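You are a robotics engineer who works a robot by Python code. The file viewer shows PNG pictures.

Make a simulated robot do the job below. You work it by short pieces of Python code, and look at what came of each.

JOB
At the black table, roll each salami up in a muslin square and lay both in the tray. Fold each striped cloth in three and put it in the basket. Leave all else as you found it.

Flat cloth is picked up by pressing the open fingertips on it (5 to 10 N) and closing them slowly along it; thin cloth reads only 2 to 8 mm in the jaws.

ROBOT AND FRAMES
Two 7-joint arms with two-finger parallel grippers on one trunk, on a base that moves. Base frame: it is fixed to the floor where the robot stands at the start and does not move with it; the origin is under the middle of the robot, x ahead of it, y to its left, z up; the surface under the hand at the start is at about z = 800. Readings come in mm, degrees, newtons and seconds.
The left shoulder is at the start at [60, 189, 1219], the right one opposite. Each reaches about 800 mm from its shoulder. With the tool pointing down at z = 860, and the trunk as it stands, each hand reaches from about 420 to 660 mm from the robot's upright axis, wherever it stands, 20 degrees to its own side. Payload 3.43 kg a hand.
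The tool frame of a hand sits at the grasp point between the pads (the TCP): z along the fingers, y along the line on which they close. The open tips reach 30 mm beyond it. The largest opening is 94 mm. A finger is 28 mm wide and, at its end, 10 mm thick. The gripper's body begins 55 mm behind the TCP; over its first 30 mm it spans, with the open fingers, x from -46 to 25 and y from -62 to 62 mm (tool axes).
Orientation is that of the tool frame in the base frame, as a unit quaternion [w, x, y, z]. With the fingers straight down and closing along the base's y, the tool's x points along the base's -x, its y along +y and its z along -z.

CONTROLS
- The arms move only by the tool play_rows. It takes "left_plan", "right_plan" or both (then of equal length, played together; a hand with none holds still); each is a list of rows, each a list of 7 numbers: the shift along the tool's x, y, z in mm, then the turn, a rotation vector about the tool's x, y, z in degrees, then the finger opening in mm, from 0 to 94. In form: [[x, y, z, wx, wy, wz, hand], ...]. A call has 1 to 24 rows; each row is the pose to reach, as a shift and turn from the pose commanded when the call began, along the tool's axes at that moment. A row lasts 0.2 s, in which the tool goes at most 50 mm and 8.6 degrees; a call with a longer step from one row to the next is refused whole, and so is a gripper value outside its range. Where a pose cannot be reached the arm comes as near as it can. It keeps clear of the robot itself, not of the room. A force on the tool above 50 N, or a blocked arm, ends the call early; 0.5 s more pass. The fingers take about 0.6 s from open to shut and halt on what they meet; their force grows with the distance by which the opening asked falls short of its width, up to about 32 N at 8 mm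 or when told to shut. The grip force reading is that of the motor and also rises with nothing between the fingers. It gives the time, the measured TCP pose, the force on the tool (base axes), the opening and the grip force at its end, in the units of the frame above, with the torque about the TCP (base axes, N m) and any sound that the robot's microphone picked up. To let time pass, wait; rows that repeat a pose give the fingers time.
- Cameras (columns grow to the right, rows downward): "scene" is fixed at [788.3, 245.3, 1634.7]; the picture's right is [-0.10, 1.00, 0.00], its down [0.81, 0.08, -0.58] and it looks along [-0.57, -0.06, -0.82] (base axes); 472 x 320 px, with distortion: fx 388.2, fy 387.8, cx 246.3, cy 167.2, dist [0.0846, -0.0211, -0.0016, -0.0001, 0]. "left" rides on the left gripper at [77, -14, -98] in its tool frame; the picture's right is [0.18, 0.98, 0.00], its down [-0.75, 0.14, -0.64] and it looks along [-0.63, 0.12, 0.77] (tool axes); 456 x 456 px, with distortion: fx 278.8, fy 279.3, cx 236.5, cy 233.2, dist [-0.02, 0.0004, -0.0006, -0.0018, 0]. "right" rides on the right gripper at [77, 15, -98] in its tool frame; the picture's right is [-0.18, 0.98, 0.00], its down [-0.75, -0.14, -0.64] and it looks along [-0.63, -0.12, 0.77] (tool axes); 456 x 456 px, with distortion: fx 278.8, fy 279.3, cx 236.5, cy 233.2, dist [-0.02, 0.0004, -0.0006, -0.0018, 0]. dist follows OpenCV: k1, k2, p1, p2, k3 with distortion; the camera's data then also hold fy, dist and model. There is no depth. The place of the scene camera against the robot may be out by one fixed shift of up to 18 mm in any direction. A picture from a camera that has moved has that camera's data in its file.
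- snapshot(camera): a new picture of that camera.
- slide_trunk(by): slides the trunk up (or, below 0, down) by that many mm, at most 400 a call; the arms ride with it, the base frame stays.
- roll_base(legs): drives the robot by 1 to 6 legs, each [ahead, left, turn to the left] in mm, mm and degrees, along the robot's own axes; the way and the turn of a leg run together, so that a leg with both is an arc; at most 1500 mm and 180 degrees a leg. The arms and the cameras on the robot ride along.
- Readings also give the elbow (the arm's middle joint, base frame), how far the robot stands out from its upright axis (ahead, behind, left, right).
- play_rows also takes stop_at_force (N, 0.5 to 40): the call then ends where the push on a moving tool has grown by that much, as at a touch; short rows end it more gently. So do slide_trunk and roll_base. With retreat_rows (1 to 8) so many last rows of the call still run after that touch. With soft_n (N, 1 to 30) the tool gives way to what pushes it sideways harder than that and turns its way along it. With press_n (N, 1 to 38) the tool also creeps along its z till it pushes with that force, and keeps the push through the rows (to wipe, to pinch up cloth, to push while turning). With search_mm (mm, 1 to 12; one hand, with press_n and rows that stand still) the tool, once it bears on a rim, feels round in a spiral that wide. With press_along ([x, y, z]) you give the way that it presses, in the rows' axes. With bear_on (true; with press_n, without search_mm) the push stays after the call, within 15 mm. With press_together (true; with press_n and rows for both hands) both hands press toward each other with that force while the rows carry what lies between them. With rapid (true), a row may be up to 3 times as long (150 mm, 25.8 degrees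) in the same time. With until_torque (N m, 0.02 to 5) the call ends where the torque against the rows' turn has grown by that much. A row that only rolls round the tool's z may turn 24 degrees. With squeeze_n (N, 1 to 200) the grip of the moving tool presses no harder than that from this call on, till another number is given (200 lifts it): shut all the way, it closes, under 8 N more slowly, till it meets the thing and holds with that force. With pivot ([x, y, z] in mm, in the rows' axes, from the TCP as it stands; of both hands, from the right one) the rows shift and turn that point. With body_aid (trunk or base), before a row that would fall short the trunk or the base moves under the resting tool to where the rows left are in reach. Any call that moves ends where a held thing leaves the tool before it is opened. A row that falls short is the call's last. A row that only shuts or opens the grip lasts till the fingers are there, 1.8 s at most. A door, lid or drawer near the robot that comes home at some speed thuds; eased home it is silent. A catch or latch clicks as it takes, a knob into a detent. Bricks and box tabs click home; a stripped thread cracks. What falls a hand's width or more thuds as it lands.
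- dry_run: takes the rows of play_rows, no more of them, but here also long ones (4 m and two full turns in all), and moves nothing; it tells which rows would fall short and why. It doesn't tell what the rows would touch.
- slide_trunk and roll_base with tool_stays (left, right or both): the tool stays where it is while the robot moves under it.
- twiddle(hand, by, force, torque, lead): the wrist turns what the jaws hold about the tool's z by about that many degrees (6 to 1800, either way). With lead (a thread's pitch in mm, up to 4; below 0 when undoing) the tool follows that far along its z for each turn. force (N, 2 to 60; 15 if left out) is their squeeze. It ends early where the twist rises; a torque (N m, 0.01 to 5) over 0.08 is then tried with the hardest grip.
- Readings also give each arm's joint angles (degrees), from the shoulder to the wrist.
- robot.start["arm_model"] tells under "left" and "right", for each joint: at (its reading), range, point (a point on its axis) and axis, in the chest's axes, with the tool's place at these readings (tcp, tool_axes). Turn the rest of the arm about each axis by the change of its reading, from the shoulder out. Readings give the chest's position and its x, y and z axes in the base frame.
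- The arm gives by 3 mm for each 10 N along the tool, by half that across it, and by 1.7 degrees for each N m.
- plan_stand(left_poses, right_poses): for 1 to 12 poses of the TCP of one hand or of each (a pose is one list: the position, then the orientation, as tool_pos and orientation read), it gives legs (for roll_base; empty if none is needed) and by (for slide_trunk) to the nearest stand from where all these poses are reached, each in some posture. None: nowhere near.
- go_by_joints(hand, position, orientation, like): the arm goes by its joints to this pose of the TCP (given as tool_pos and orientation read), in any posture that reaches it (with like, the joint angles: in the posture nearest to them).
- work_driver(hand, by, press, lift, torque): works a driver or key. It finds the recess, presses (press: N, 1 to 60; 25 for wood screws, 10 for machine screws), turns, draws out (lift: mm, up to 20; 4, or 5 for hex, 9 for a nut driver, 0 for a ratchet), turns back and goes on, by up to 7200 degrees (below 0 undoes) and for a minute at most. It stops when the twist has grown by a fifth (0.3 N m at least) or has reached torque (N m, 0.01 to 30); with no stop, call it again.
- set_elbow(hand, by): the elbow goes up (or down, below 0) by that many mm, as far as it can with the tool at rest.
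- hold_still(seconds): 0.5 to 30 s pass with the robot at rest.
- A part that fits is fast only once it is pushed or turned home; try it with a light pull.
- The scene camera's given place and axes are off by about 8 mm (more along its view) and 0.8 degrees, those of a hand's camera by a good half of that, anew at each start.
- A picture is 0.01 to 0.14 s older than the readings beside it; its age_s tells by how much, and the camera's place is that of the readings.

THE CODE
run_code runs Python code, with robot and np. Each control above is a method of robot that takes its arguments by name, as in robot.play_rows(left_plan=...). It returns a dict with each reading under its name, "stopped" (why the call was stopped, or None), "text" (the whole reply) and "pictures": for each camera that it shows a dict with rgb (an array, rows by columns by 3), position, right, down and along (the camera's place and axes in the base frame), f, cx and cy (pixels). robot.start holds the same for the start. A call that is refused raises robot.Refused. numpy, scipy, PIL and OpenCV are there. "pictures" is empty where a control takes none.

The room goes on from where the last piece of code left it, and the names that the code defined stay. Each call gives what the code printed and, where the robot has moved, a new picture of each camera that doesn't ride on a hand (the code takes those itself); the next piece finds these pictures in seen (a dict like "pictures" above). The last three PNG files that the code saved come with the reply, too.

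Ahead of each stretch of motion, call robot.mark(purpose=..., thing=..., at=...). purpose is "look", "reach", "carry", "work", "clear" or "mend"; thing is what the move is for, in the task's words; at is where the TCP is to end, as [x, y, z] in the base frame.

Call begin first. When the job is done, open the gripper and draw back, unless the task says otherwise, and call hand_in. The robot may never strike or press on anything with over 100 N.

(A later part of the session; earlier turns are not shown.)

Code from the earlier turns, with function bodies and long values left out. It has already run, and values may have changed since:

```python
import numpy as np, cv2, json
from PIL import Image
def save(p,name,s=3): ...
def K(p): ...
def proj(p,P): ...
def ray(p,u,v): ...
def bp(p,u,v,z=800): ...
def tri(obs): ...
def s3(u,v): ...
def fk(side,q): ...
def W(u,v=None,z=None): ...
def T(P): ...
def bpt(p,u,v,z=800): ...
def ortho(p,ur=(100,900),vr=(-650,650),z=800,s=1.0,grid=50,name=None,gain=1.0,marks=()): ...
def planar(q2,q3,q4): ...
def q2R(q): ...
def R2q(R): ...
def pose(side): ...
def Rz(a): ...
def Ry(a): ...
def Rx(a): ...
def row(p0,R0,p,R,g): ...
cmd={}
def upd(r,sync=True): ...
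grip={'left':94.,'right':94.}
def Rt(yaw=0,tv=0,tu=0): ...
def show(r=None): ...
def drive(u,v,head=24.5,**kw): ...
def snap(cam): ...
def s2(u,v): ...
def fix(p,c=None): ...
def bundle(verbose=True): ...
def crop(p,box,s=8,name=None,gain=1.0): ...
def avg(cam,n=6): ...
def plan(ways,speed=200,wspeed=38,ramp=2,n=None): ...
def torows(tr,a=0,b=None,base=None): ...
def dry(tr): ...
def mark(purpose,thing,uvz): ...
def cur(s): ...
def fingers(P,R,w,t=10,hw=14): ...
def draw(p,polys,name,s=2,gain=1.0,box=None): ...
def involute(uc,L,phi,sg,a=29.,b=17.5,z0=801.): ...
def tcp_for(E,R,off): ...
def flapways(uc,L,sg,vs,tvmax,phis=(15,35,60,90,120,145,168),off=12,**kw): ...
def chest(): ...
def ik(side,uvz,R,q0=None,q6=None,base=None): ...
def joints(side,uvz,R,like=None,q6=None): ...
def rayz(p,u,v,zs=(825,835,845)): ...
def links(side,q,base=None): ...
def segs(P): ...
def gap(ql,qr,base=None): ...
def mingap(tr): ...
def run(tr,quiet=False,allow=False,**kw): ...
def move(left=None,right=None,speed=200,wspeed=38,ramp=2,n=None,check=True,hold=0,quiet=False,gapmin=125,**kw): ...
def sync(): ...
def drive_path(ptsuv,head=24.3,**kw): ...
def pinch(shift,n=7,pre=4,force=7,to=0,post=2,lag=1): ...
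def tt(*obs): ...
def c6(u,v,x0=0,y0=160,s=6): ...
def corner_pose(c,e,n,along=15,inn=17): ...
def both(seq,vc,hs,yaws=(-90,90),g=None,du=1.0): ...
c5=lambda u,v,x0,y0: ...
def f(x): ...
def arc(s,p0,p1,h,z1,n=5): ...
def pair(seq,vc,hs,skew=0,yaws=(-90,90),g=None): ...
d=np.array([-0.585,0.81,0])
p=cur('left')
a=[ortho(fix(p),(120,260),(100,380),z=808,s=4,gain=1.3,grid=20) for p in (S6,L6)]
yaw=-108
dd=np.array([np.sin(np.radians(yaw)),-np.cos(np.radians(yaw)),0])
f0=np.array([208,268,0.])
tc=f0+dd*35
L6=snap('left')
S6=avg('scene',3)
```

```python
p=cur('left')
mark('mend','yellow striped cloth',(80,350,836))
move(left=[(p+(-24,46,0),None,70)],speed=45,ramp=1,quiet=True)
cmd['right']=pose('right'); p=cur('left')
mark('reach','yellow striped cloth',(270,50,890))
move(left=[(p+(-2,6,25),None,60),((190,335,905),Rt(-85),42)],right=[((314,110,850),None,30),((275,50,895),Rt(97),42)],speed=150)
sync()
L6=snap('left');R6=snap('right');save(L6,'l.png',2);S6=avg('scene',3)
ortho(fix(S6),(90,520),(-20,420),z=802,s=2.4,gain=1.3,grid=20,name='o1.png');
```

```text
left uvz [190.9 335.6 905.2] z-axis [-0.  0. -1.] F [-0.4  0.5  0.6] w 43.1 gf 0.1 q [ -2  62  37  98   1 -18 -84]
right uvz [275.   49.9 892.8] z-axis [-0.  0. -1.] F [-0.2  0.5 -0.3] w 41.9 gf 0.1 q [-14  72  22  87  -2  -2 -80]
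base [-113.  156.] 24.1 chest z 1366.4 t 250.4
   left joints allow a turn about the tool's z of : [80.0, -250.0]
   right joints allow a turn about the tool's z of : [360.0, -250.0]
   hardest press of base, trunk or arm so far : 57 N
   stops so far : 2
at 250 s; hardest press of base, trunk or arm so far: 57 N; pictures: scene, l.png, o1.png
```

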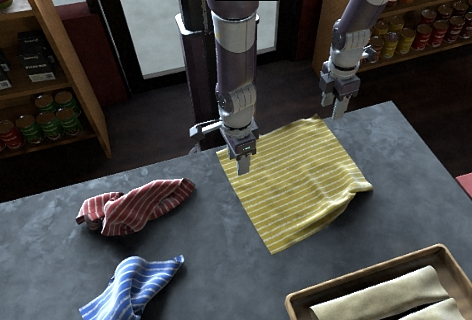

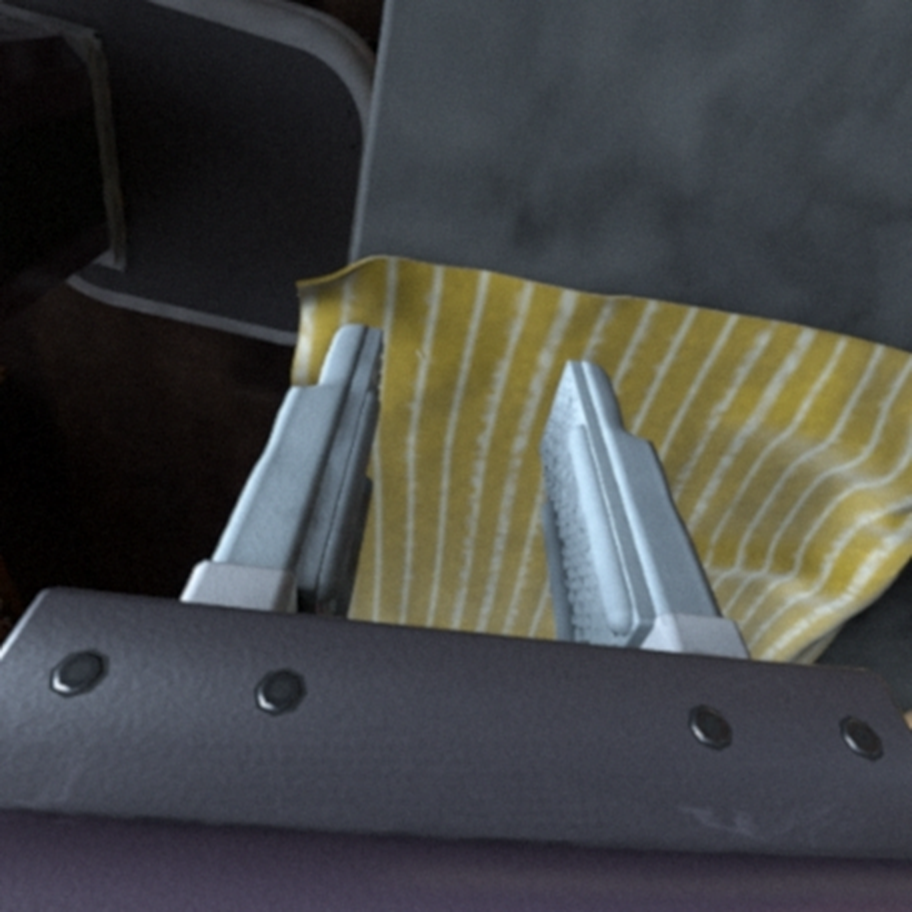

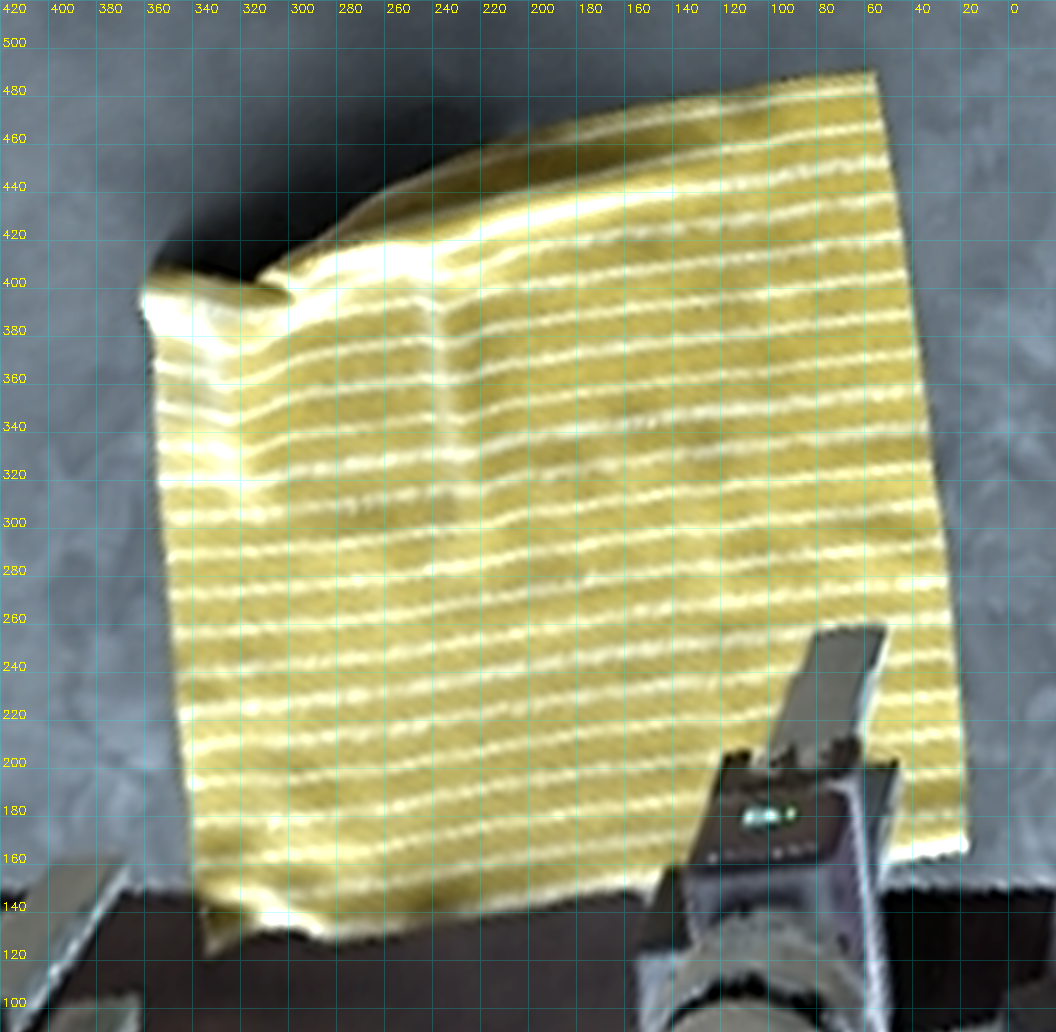

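```python
a=[ortho(fix(L6),(100,340),(200,380),z=803.5,s=3.2,gain=1.3,grid=10),ortho(fix(R6),(100,340),(-10,170),z=799.5,s=3.2,gain=1.3,grid=10)]
Image.fromarray(np.hstack(a)).save('o2.png')
```

```text
at 250 s; hardest press of base, trunk or arm so far: 57 N; pictures: o2.png
```

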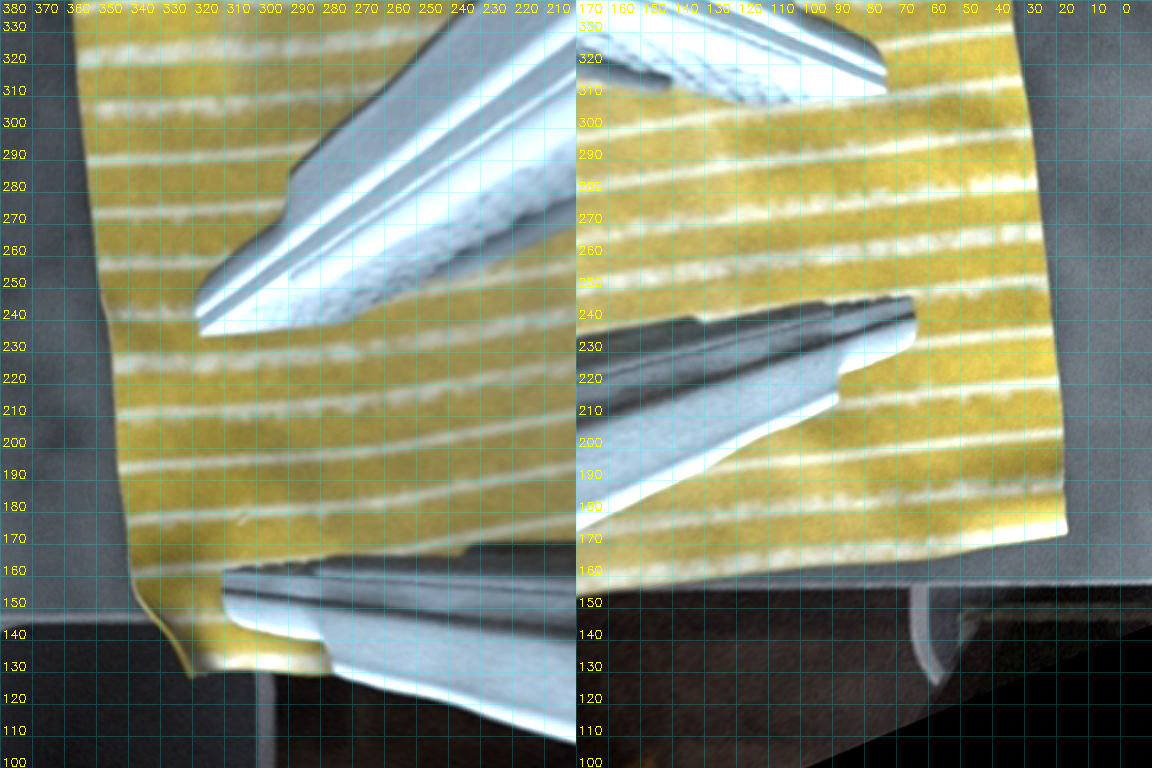

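```python
import inspect
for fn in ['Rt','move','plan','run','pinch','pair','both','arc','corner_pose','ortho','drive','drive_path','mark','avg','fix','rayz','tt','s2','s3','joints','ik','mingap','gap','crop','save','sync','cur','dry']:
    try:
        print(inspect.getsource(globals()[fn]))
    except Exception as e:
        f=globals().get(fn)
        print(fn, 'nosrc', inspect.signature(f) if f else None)
ps=avg('scene',4)
ortho(fix(ps),(80,820),(-640,580),802,1.0,1.0,50,'o_scene.png')
save(ps,'scene.png',3)
```

```text
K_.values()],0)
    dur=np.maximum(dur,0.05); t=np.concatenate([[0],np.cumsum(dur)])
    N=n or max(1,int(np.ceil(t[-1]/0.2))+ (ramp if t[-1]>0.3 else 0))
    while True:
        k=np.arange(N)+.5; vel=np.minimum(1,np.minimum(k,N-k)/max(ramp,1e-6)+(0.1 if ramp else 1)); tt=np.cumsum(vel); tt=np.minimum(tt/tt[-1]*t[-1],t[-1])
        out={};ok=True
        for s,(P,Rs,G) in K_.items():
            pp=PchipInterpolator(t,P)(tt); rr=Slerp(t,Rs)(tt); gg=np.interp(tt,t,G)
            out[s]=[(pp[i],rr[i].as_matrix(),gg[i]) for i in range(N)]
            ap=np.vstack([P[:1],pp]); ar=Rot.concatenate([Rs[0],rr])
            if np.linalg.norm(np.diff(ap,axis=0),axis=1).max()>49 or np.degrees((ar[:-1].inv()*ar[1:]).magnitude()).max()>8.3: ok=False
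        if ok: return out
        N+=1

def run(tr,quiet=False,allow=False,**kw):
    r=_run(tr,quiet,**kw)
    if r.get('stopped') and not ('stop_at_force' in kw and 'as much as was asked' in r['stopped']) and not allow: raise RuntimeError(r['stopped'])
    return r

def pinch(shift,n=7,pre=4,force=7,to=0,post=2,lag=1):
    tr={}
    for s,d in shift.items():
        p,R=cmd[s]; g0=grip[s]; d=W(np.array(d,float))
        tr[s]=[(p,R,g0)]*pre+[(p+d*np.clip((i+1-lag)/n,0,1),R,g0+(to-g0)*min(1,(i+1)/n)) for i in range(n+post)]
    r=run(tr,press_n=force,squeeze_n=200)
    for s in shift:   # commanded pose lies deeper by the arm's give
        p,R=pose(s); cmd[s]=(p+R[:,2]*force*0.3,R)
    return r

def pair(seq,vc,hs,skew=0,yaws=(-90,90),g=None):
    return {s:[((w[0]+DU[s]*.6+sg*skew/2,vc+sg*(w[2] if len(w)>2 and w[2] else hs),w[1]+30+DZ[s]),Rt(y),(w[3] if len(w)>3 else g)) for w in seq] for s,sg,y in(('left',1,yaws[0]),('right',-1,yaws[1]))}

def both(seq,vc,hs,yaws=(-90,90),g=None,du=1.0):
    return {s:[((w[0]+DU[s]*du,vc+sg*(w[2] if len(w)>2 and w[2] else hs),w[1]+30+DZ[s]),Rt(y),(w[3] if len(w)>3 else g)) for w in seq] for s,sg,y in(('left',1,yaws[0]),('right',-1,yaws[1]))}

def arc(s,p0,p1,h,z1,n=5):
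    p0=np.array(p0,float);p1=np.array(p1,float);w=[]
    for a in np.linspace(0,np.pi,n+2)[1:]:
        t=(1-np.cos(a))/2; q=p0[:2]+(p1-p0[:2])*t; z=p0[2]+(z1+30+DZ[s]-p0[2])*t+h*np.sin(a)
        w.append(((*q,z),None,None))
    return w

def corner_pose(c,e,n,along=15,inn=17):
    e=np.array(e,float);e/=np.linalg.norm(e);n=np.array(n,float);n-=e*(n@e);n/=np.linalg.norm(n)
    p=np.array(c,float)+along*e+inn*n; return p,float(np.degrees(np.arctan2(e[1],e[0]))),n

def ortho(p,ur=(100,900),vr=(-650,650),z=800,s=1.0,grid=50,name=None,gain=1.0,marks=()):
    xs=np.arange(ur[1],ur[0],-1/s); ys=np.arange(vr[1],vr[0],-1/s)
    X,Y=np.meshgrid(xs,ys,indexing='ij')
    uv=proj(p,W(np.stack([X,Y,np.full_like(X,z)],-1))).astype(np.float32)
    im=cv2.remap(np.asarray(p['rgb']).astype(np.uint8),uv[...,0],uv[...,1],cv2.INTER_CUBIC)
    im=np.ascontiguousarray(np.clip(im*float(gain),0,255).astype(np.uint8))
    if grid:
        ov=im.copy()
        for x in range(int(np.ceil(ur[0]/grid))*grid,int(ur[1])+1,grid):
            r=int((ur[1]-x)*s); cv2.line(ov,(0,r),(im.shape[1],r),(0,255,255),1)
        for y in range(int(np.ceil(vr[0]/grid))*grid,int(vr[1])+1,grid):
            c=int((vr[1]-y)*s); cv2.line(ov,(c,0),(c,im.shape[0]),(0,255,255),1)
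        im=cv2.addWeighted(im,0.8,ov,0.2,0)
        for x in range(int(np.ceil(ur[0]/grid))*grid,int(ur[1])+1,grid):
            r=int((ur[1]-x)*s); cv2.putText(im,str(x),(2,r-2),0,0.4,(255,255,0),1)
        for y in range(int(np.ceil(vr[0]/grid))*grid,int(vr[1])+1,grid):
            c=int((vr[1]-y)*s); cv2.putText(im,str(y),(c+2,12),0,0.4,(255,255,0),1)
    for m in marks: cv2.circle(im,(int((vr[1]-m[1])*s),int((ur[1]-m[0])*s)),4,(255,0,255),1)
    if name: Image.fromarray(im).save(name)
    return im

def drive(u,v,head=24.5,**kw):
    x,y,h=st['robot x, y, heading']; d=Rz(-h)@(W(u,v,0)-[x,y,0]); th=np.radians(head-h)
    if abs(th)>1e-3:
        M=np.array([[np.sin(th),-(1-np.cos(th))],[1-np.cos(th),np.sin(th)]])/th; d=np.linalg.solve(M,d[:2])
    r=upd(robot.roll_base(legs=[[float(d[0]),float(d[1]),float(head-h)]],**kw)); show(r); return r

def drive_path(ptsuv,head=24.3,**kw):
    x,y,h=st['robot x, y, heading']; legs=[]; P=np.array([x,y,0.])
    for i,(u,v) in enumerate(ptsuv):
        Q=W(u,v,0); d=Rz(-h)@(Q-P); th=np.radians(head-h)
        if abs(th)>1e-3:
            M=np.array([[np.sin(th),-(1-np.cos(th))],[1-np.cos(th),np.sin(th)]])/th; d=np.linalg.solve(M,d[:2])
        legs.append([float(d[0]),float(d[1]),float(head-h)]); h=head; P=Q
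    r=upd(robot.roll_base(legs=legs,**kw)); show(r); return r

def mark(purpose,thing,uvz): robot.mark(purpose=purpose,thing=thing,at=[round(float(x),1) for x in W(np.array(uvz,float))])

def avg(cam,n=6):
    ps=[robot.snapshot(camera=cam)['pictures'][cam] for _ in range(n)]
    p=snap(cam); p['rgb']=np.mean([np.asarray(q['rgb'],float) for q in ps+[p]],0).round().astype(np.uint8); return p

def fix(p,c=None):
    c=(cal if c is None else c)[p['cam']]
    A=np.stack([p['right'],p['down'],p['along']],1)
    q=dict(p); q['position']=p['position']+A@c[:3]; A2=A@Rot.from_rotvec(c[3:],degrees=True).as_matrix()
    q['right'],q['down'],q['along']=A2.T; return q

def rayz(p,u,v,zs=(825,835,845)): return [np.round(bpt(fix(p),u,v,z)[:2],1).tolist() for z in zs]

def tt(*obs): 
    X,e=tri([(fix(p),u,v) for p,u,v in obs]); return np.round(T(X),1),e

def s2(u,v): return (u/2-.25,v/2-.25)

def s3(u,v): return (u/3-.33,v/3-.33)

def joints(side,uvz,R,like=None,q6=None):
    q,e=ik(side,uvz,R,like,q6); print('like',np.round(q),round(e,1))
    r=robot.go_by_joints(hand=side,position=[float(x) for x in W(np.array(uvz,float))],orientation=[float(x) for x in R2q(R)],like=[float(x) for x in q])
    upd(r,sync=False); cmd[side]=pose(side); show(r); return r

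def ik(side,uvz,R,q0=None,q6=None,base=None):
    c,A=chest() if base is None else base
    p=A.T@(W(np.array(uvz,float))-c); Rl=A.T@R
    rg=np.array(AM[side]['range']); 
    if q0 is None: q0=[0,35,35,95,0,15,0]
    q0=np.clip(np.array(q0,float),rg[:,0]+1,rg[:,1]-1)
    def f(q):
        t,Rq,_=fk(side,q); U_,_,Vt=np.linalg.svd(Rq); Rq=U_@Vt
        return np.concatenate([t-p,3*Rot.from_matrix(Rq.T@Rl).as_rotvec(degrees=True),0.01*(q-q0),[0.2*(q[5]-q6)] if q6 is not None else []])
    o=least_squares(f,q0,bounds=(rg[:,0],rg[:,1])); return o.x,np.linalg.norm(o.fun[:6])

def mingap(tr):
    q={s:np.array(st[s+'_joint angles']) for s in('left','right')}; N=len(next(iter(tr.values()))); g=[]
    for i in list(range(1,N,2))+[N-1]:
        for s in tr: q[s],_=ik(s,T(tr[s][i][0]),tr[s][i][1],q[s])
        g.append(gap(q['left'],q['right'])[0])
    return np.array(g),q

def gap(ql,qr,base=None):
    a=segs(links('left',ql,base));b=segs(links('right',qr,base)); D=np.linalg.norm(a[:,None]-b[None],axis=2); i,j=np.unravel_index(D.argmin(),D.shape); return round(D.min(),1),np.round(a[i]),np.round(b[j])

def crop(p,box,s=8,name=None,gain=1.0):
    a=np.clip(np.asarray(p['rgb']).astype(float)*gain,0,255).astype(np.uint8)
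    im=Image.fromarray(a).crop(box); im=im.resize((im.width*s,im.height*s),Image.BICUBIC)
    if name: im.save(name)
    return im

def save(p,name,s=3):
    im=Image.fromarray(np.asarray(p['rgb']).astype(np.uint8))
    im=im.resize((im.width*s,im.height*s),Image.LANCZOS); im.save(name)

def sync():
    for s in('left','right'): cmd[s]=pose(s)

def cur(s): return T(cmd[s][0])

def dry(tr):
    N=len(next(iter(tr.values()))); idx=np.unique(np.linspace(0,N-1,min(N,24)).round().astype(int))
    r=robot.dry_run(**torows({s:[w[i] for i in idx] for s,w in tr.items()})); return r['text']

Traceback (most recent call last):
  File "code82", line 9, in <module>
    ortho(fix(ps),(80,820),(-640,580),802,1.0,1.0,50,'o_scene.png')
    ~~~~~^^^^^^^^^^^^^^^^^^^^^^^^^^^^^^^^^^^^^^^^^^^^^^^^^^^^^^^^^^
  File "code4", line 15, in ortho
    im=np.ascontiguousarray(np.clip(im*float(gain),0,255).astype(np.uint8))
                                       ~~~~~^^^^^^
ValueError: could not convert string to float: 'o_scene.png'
at 250 s; hardest press of base, trunk or arm so far: 57 N; pictures: none, as the robot has not moved
```

```python
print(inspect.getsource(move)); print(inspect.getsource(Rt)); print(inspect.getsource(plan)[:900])
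ortho(fix(ps),(80,820),(-640,580),802,1.0,50,'o_scene.png')
save(ps,'scene.png',3)
pl=avg('left',3); pr=avg('right',3)
a=ortho(fix(pl),(100,520),(-20,420),803.5,1.6,50); b=ortho(fix(pr),(100,520),(-20,420),799.5,1.6,50)
Image.fromarray(np.hstack([a,b])).save('o_h.png')
print(cur('left'),cur('right'),grip)
```

```text
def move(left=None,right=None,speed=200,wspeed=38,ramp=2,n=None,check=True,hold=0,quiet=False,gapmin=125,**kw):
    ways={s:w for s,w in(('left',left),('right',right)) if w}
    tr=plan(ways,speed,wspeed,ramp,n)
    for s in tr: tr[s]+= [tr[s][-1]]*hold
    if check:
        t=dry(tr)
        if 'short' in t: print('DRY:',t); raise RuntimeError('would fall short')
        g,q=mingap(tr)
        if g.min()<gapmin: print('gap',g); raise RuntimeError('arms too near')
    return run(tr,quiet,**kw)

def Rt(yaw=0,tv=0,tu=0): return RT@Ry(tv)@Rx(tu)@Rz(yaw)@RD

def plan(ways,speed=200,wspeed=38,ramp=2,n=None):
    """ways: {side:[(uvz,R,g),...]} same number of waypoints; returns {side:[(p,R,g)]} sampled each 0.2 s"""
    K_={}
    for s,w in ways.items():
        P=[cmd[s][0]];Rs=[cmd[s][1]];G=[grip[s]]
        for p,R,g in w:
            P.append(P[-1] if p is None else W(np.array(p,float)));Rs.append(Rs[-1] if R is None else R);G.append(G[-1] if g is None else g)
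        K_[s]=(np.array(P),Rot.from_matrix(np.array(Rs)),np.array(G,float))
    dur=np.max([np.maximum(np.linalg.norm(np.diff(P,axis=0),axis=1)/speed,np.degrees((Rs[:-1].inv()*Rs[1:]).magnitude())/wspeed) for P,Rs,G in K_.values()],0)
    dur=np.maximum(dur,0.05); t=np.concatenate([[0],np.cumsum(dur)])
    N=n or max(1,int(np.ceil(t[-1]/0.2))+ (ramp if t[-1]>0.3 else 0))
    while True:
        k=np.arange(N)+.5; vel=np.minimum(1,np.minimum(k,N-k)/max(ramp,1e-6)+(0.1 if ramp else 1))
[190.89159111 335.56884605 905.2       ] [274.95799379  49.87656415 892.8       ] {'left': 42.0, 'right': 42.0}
at 250 s; hardest press of base, trunk or arm so far: 57 N; pictures: o_scene.png, scene.png, o_h.png
```

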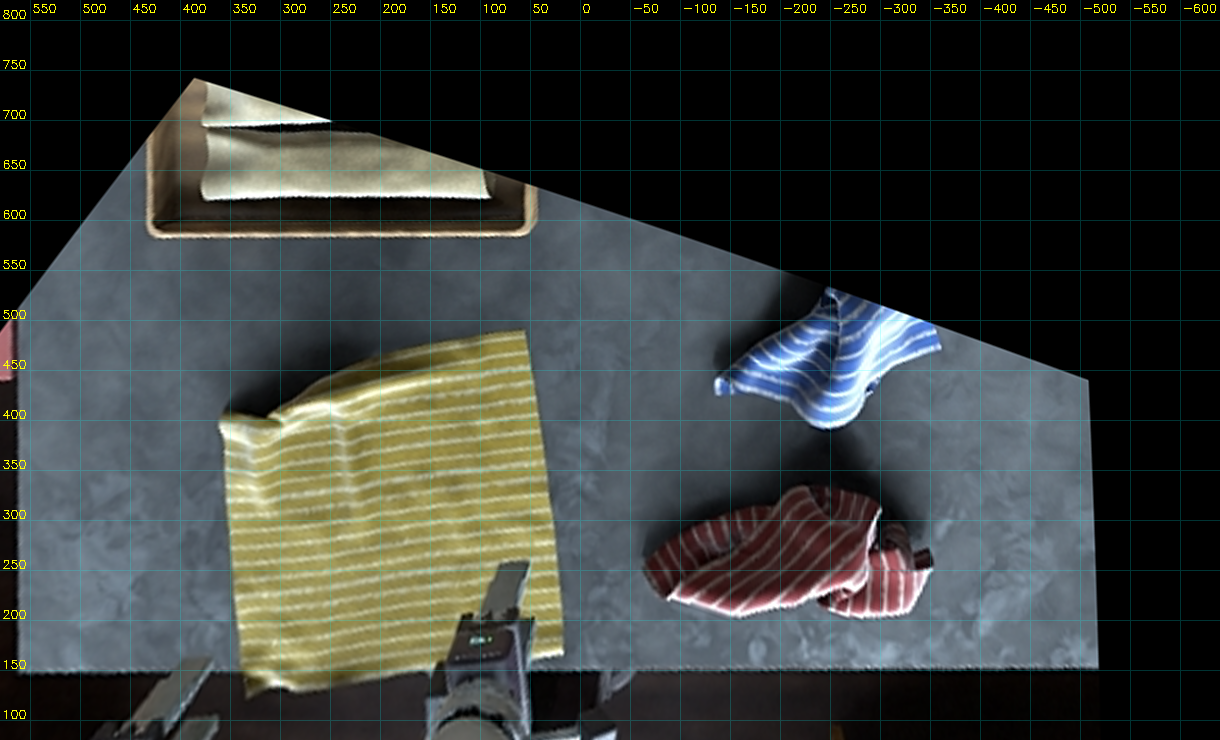

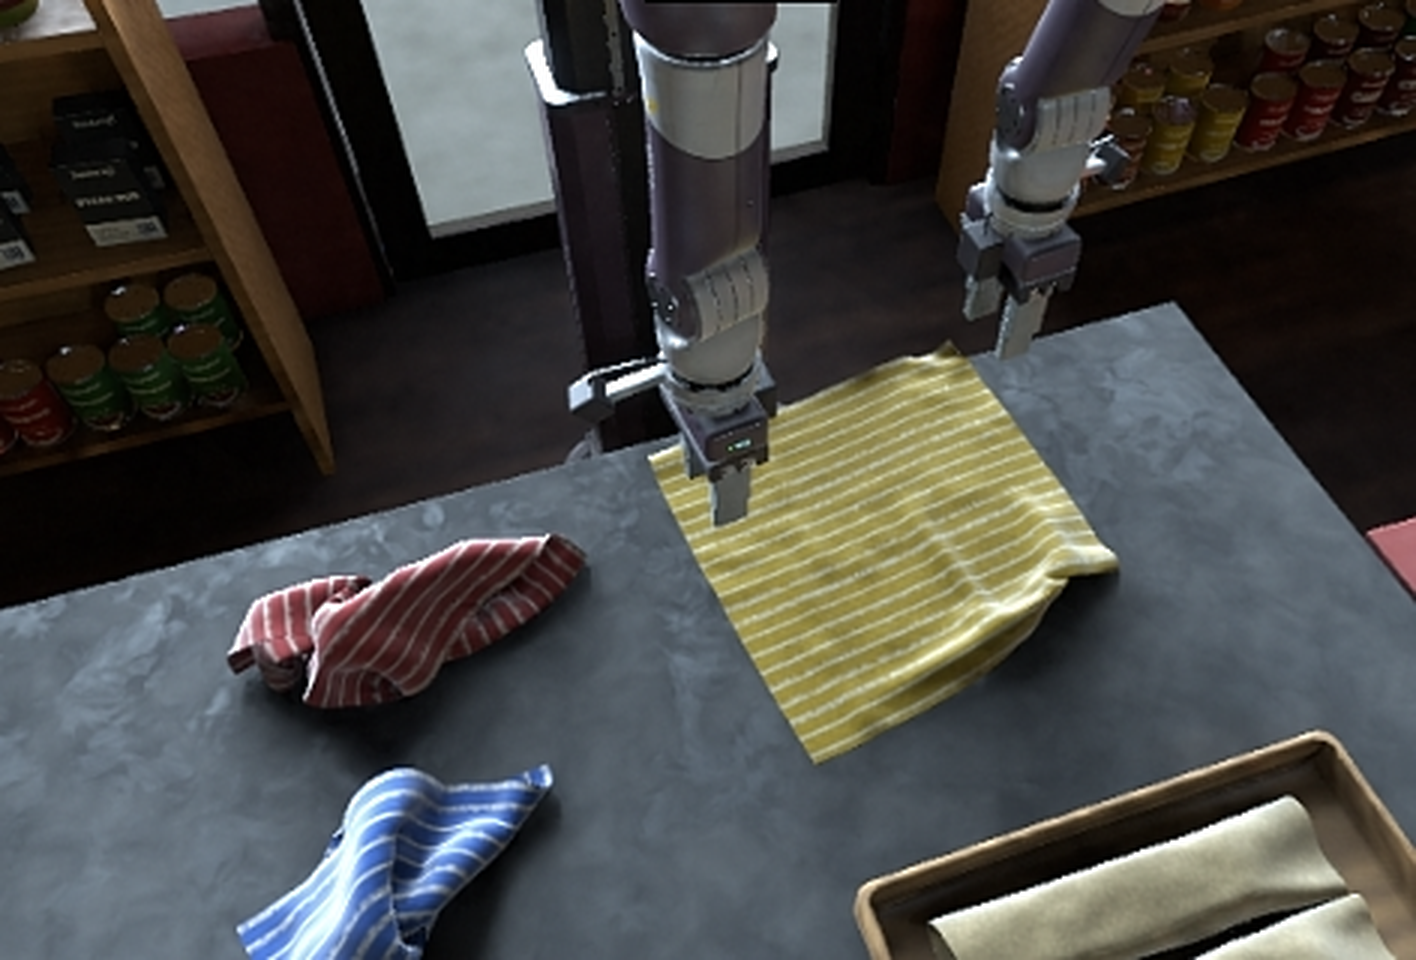

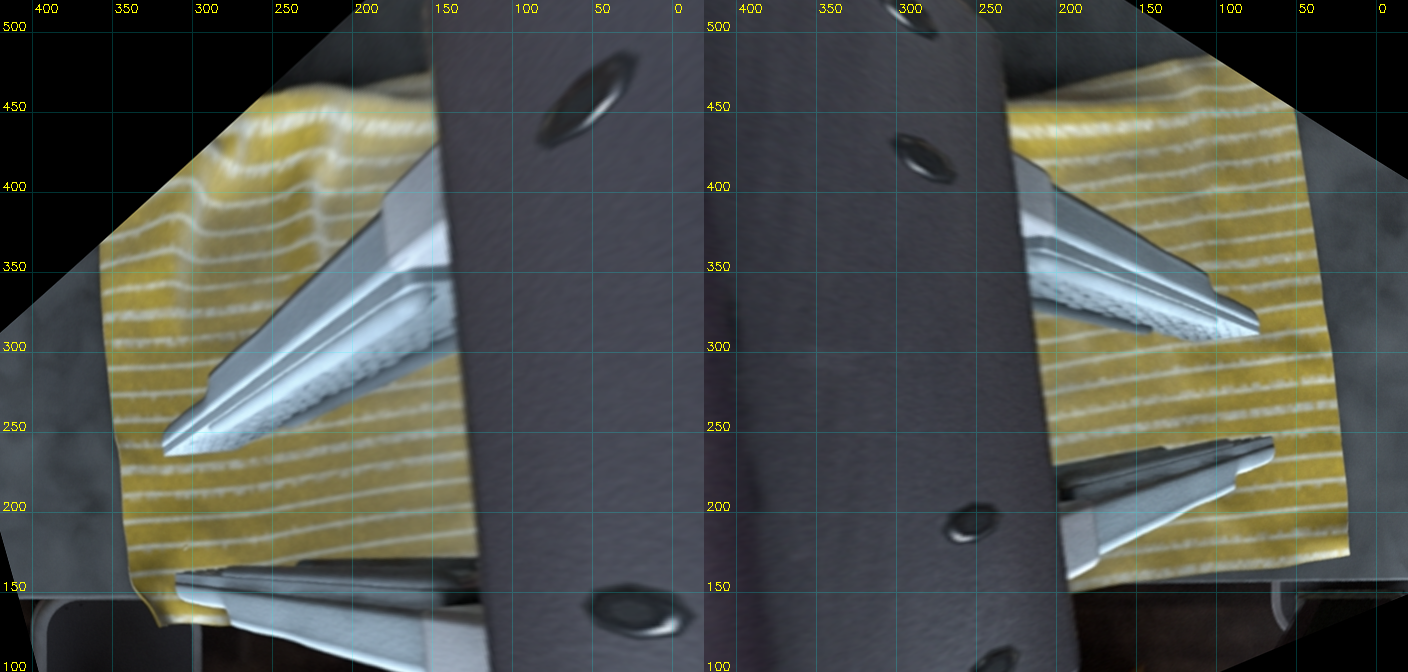

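```python
mark('reach','yellow striped cloth',(231,324,837))
r=move(left=[((225,326,865),Rt(-83),42),((231,324,837),Rt(-83),42)],right=[((274,52,860),Rt(97),42),((274,52,832.5),Rt(97),42)],speed=120)
r=pinch({'left':(0,0,0),'right':(0,0,0)},n=10,pre=4,force=8)
pl=snap('left');pr=snap('right')
Image.fromarray(np.hstack([pl['rgb'],pr['rgb']]).astype(np.uint8)).resize((1824,912),Image.LANCZOS).save('h.png')
```

```text
left uvz [231.  323.6 836.5] z-axis [ 0.  0. -1.] F [-0.1  0.3  0.2] w 43.1 gf 0.0 q [ -4  78  31  81   0 -11 -80]
right uvz [274.   52.1 832. ] z-axis [-0.  0. -1.] F [-0.3  0.5  0.1] w 41.9 gf 0.0 q [-15  86  16  80 -11  -2 -71]
base [-113.  156.] 24.1 chest z 1366.4 t 252.1
   left joints allow a turn about the tool's z of : [90.0, -250.0]
   right joints allow a turn about the tool's z of : [360.0, -250.0]
   hardest press of base, trunk or arm so far : 57 N
   stops so far : 2
left uvz [230.9 323.8 833.2] z-axis [-0. -0. -1.] F [-1.9  0.2  7.9] w 6.5 gf 12.3 q [ -4  79  31  80  -1 -10 -78]
right uvz [275.3  52.8 828.6] z-axis [-0.  0. -1.] F [-0.2 -0.4  8.5] w 2.8 gf 4.7 q [-15  85  20  75  -8   0 -74]
base [-113.  156.] 24.1 chest z 1366.4 t 260.4
   left_mean force : [-1.55, -0.5, 7.74]
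   right_mean force : [-0.27, -0.22, 7.69]
   left joints allow a turn about the tool's z of : [90.0, -250.0]
   right joints allow a turn about the tool's z of : [360.0, -250.0]
   hardest press of base, trunk or arm so far : 57 N
   stops so far : 2
at 260 s; hardest press of base, trunk or arm so far: 57 N; pictures: scene, h.png
```

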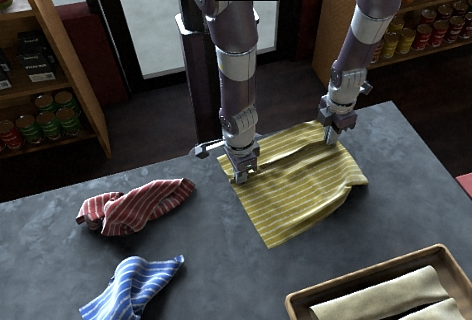

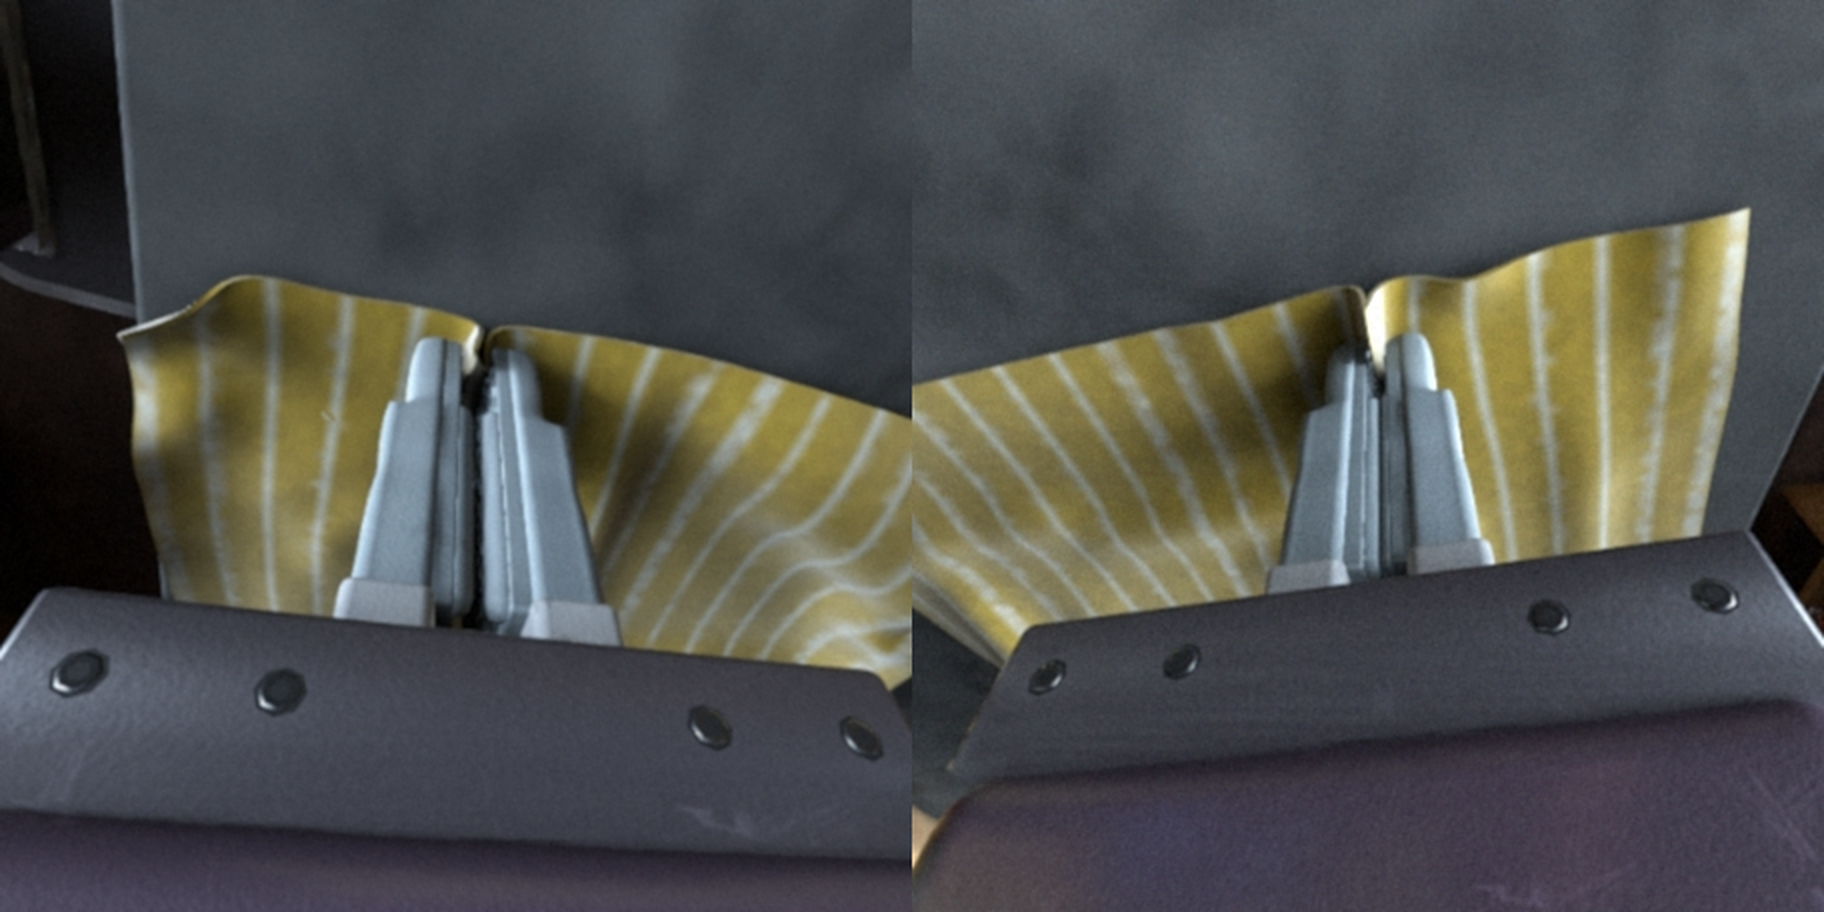

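```python
mark('work','yellow striped cloth',(240,325,1070))
L=[((233,324,875),Rt(-84),None),((238,325,970),Rt(-88),None),((238.5,325,1072),Rt(-90),None)]
R_=[((272,52,871),Rt(96),None),((252,50.5,966),Rt(92),None),((241.5,50,1068),Rt(90),None)]
r=move(left=L,right=R_,speed=130,hold=2)
ps=avg('scene',3); crop(ps,(180,40,400,260),5,'c.png')
pl=snap('left');pr=snap('right')
Image.fromarray(np.hstack([pl['rgb'],pr['rgb']]).astype(np.uint8)).resize((1824,912),Image.LANCZOS).save('h.png')
```

```text
left uvz [ 237.6  324.6 1071.9] z-axis [ 0.  0. -1.] F [-0.2  0.1  0.5] w 2.5 gf 31.8 q [ -4  32  29 116  -2   2 -84]
right uvz [ 239.2   49.3 1067.8] z-axis [ 0.01  0.   -1.  ] F [-0.3  0.7 -0.2] w 2.8 gf 4.2 q [-16  26  42 105   0   7 -74]
base [-113.  156.] 24.1 chest z 1366.1 t 263.9
   left_mean force : [-0.41, 0.15, 0.31]
   right_mean force : [-0.61, 0.32, -0.09]
   left joints allow a turn about the tool's z of : [250.0, -360.0]
   right joints allow a turn about the tool's z of : [240.0, -100.0]
   hardest press of base, trunk or arm so far : 57 N
   stops so far : 2
at 265 s; hardest press of base, trunk or arm so far: 57 N; pictures: scene, c.png, h.png
```

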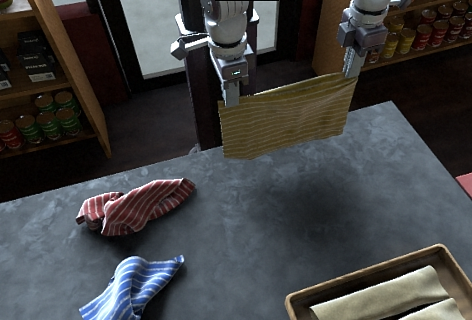

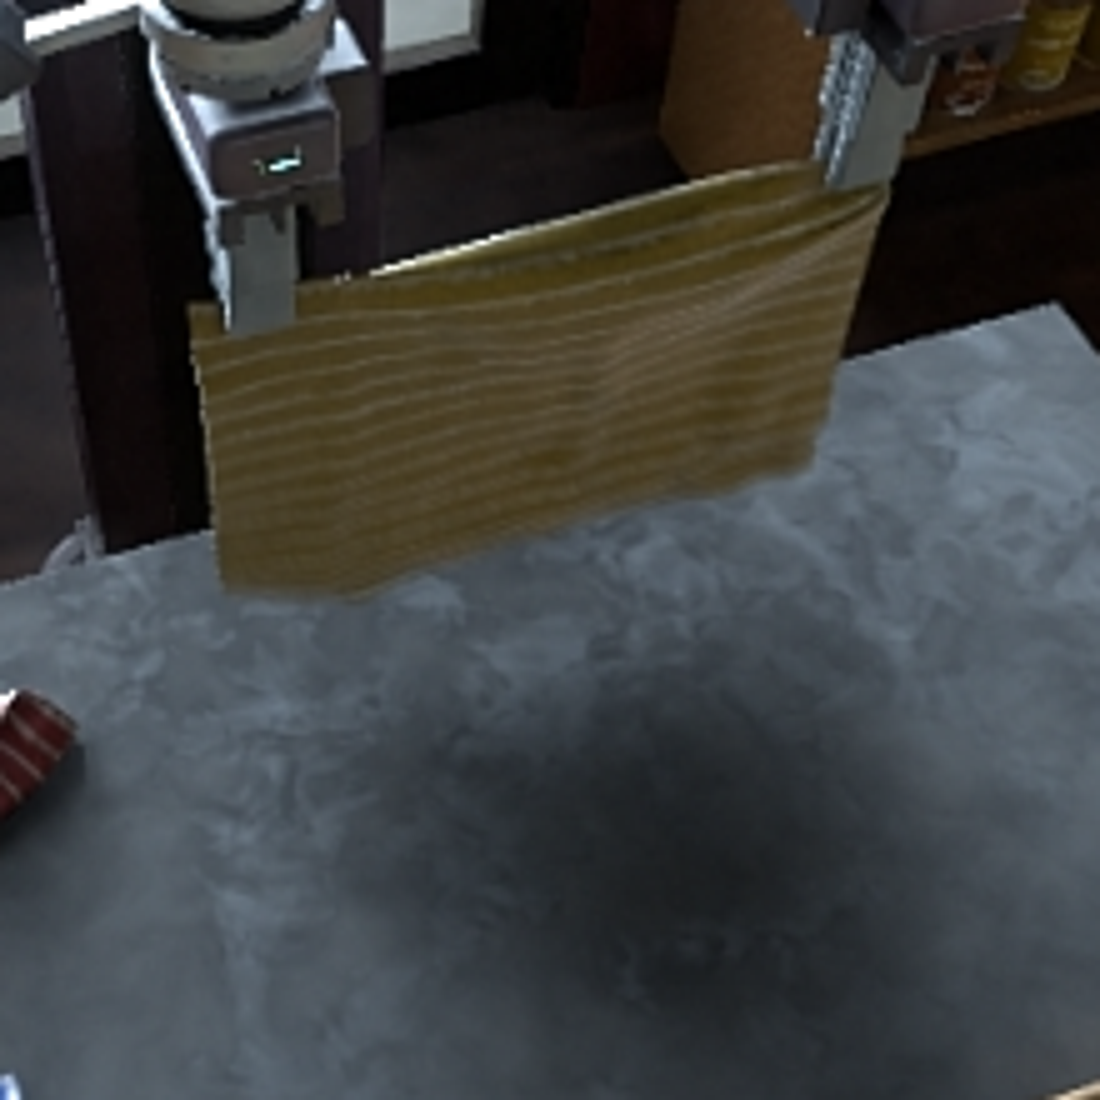

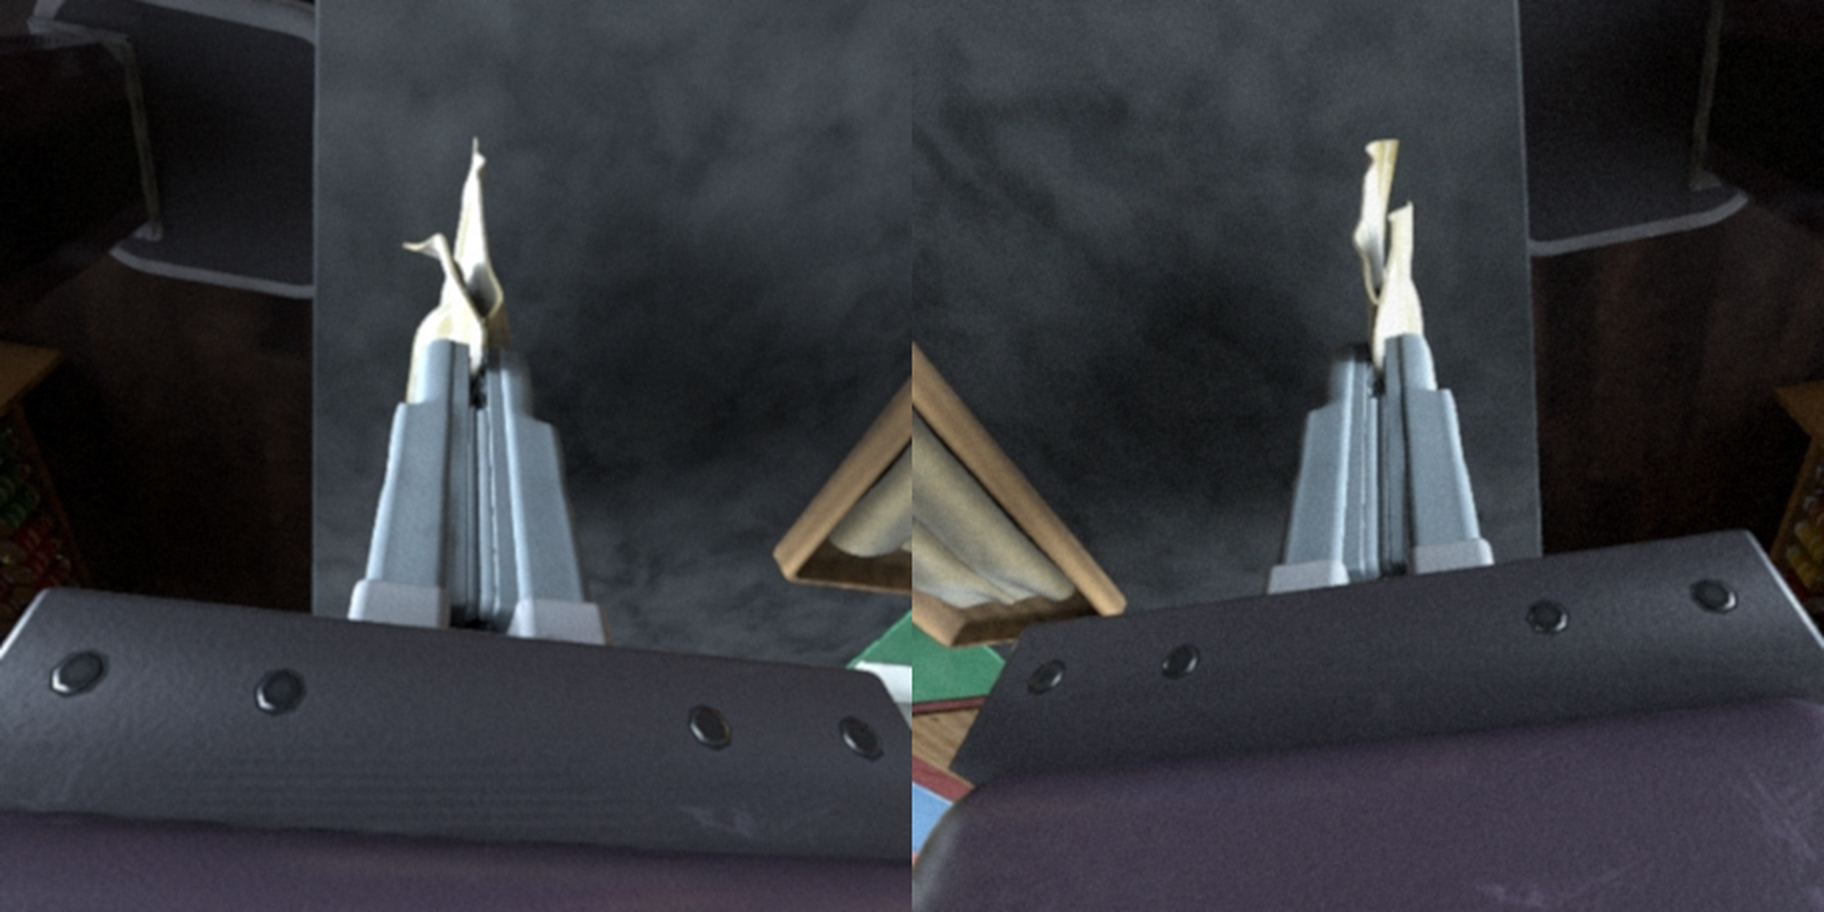

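```python
seq=[(252,1008),(290,965),(335,920),(375,895),(412,888)]
w=pair(seq,187.3,137.6)
mark('work','yellow striped cloth',w['left'][-1][0])
r=move(left=w['left'],right=w['right'],speed=110,hold=1)
ps=avg('scene',3); crop(ps,(190,60,420,280),5,'c.png')
pl=avg('left',2);pr=avg('right',2)
Image.fromarray(np.hstack([pl['rgb'],pr['rgb']]).astype(np.uint8)).resize((1824,912),Image.LANCZOS).save('h.png')
a=ortho(fix(pl),(200,520),(200,420),803.5,2.5,25); b=ortho(fix(pr),(200,520),(-40,180),799.5,2.5,25)
Image.fromarray(np.hstack([a,b])).save('o_h.png')
```

```text
left uvz [410.3 325.3 920.9] z-axis [ 0.  0. -1.] F [0.1 0.2 0.3] w 2.5 gf 32.0 q [ -2  78  14  63   0  25 -88]
right uvz [411.8  49.4 916.5] z-axis [ 0. -0. -1.] F [-0.3  0.6 -0.4] w 2.8 gf 3.8 q [-10  76  23  52   0  28 -79]
base [-113.  156.] 24.1 chest z 1366.1 t 268.9
   left joints allow a turn about the tool's z of : [80.0, -260.0]
   right joints allow a turn about the tool's z of : [250.0, -90.0]
   hardest press of base, trunk or arm so far : 57 N
   stops so far : 2
at 269 s; hardest press of base, trunk or arm so far: 57 N; pictures: scene, c.png, h.png, o_h.png
```

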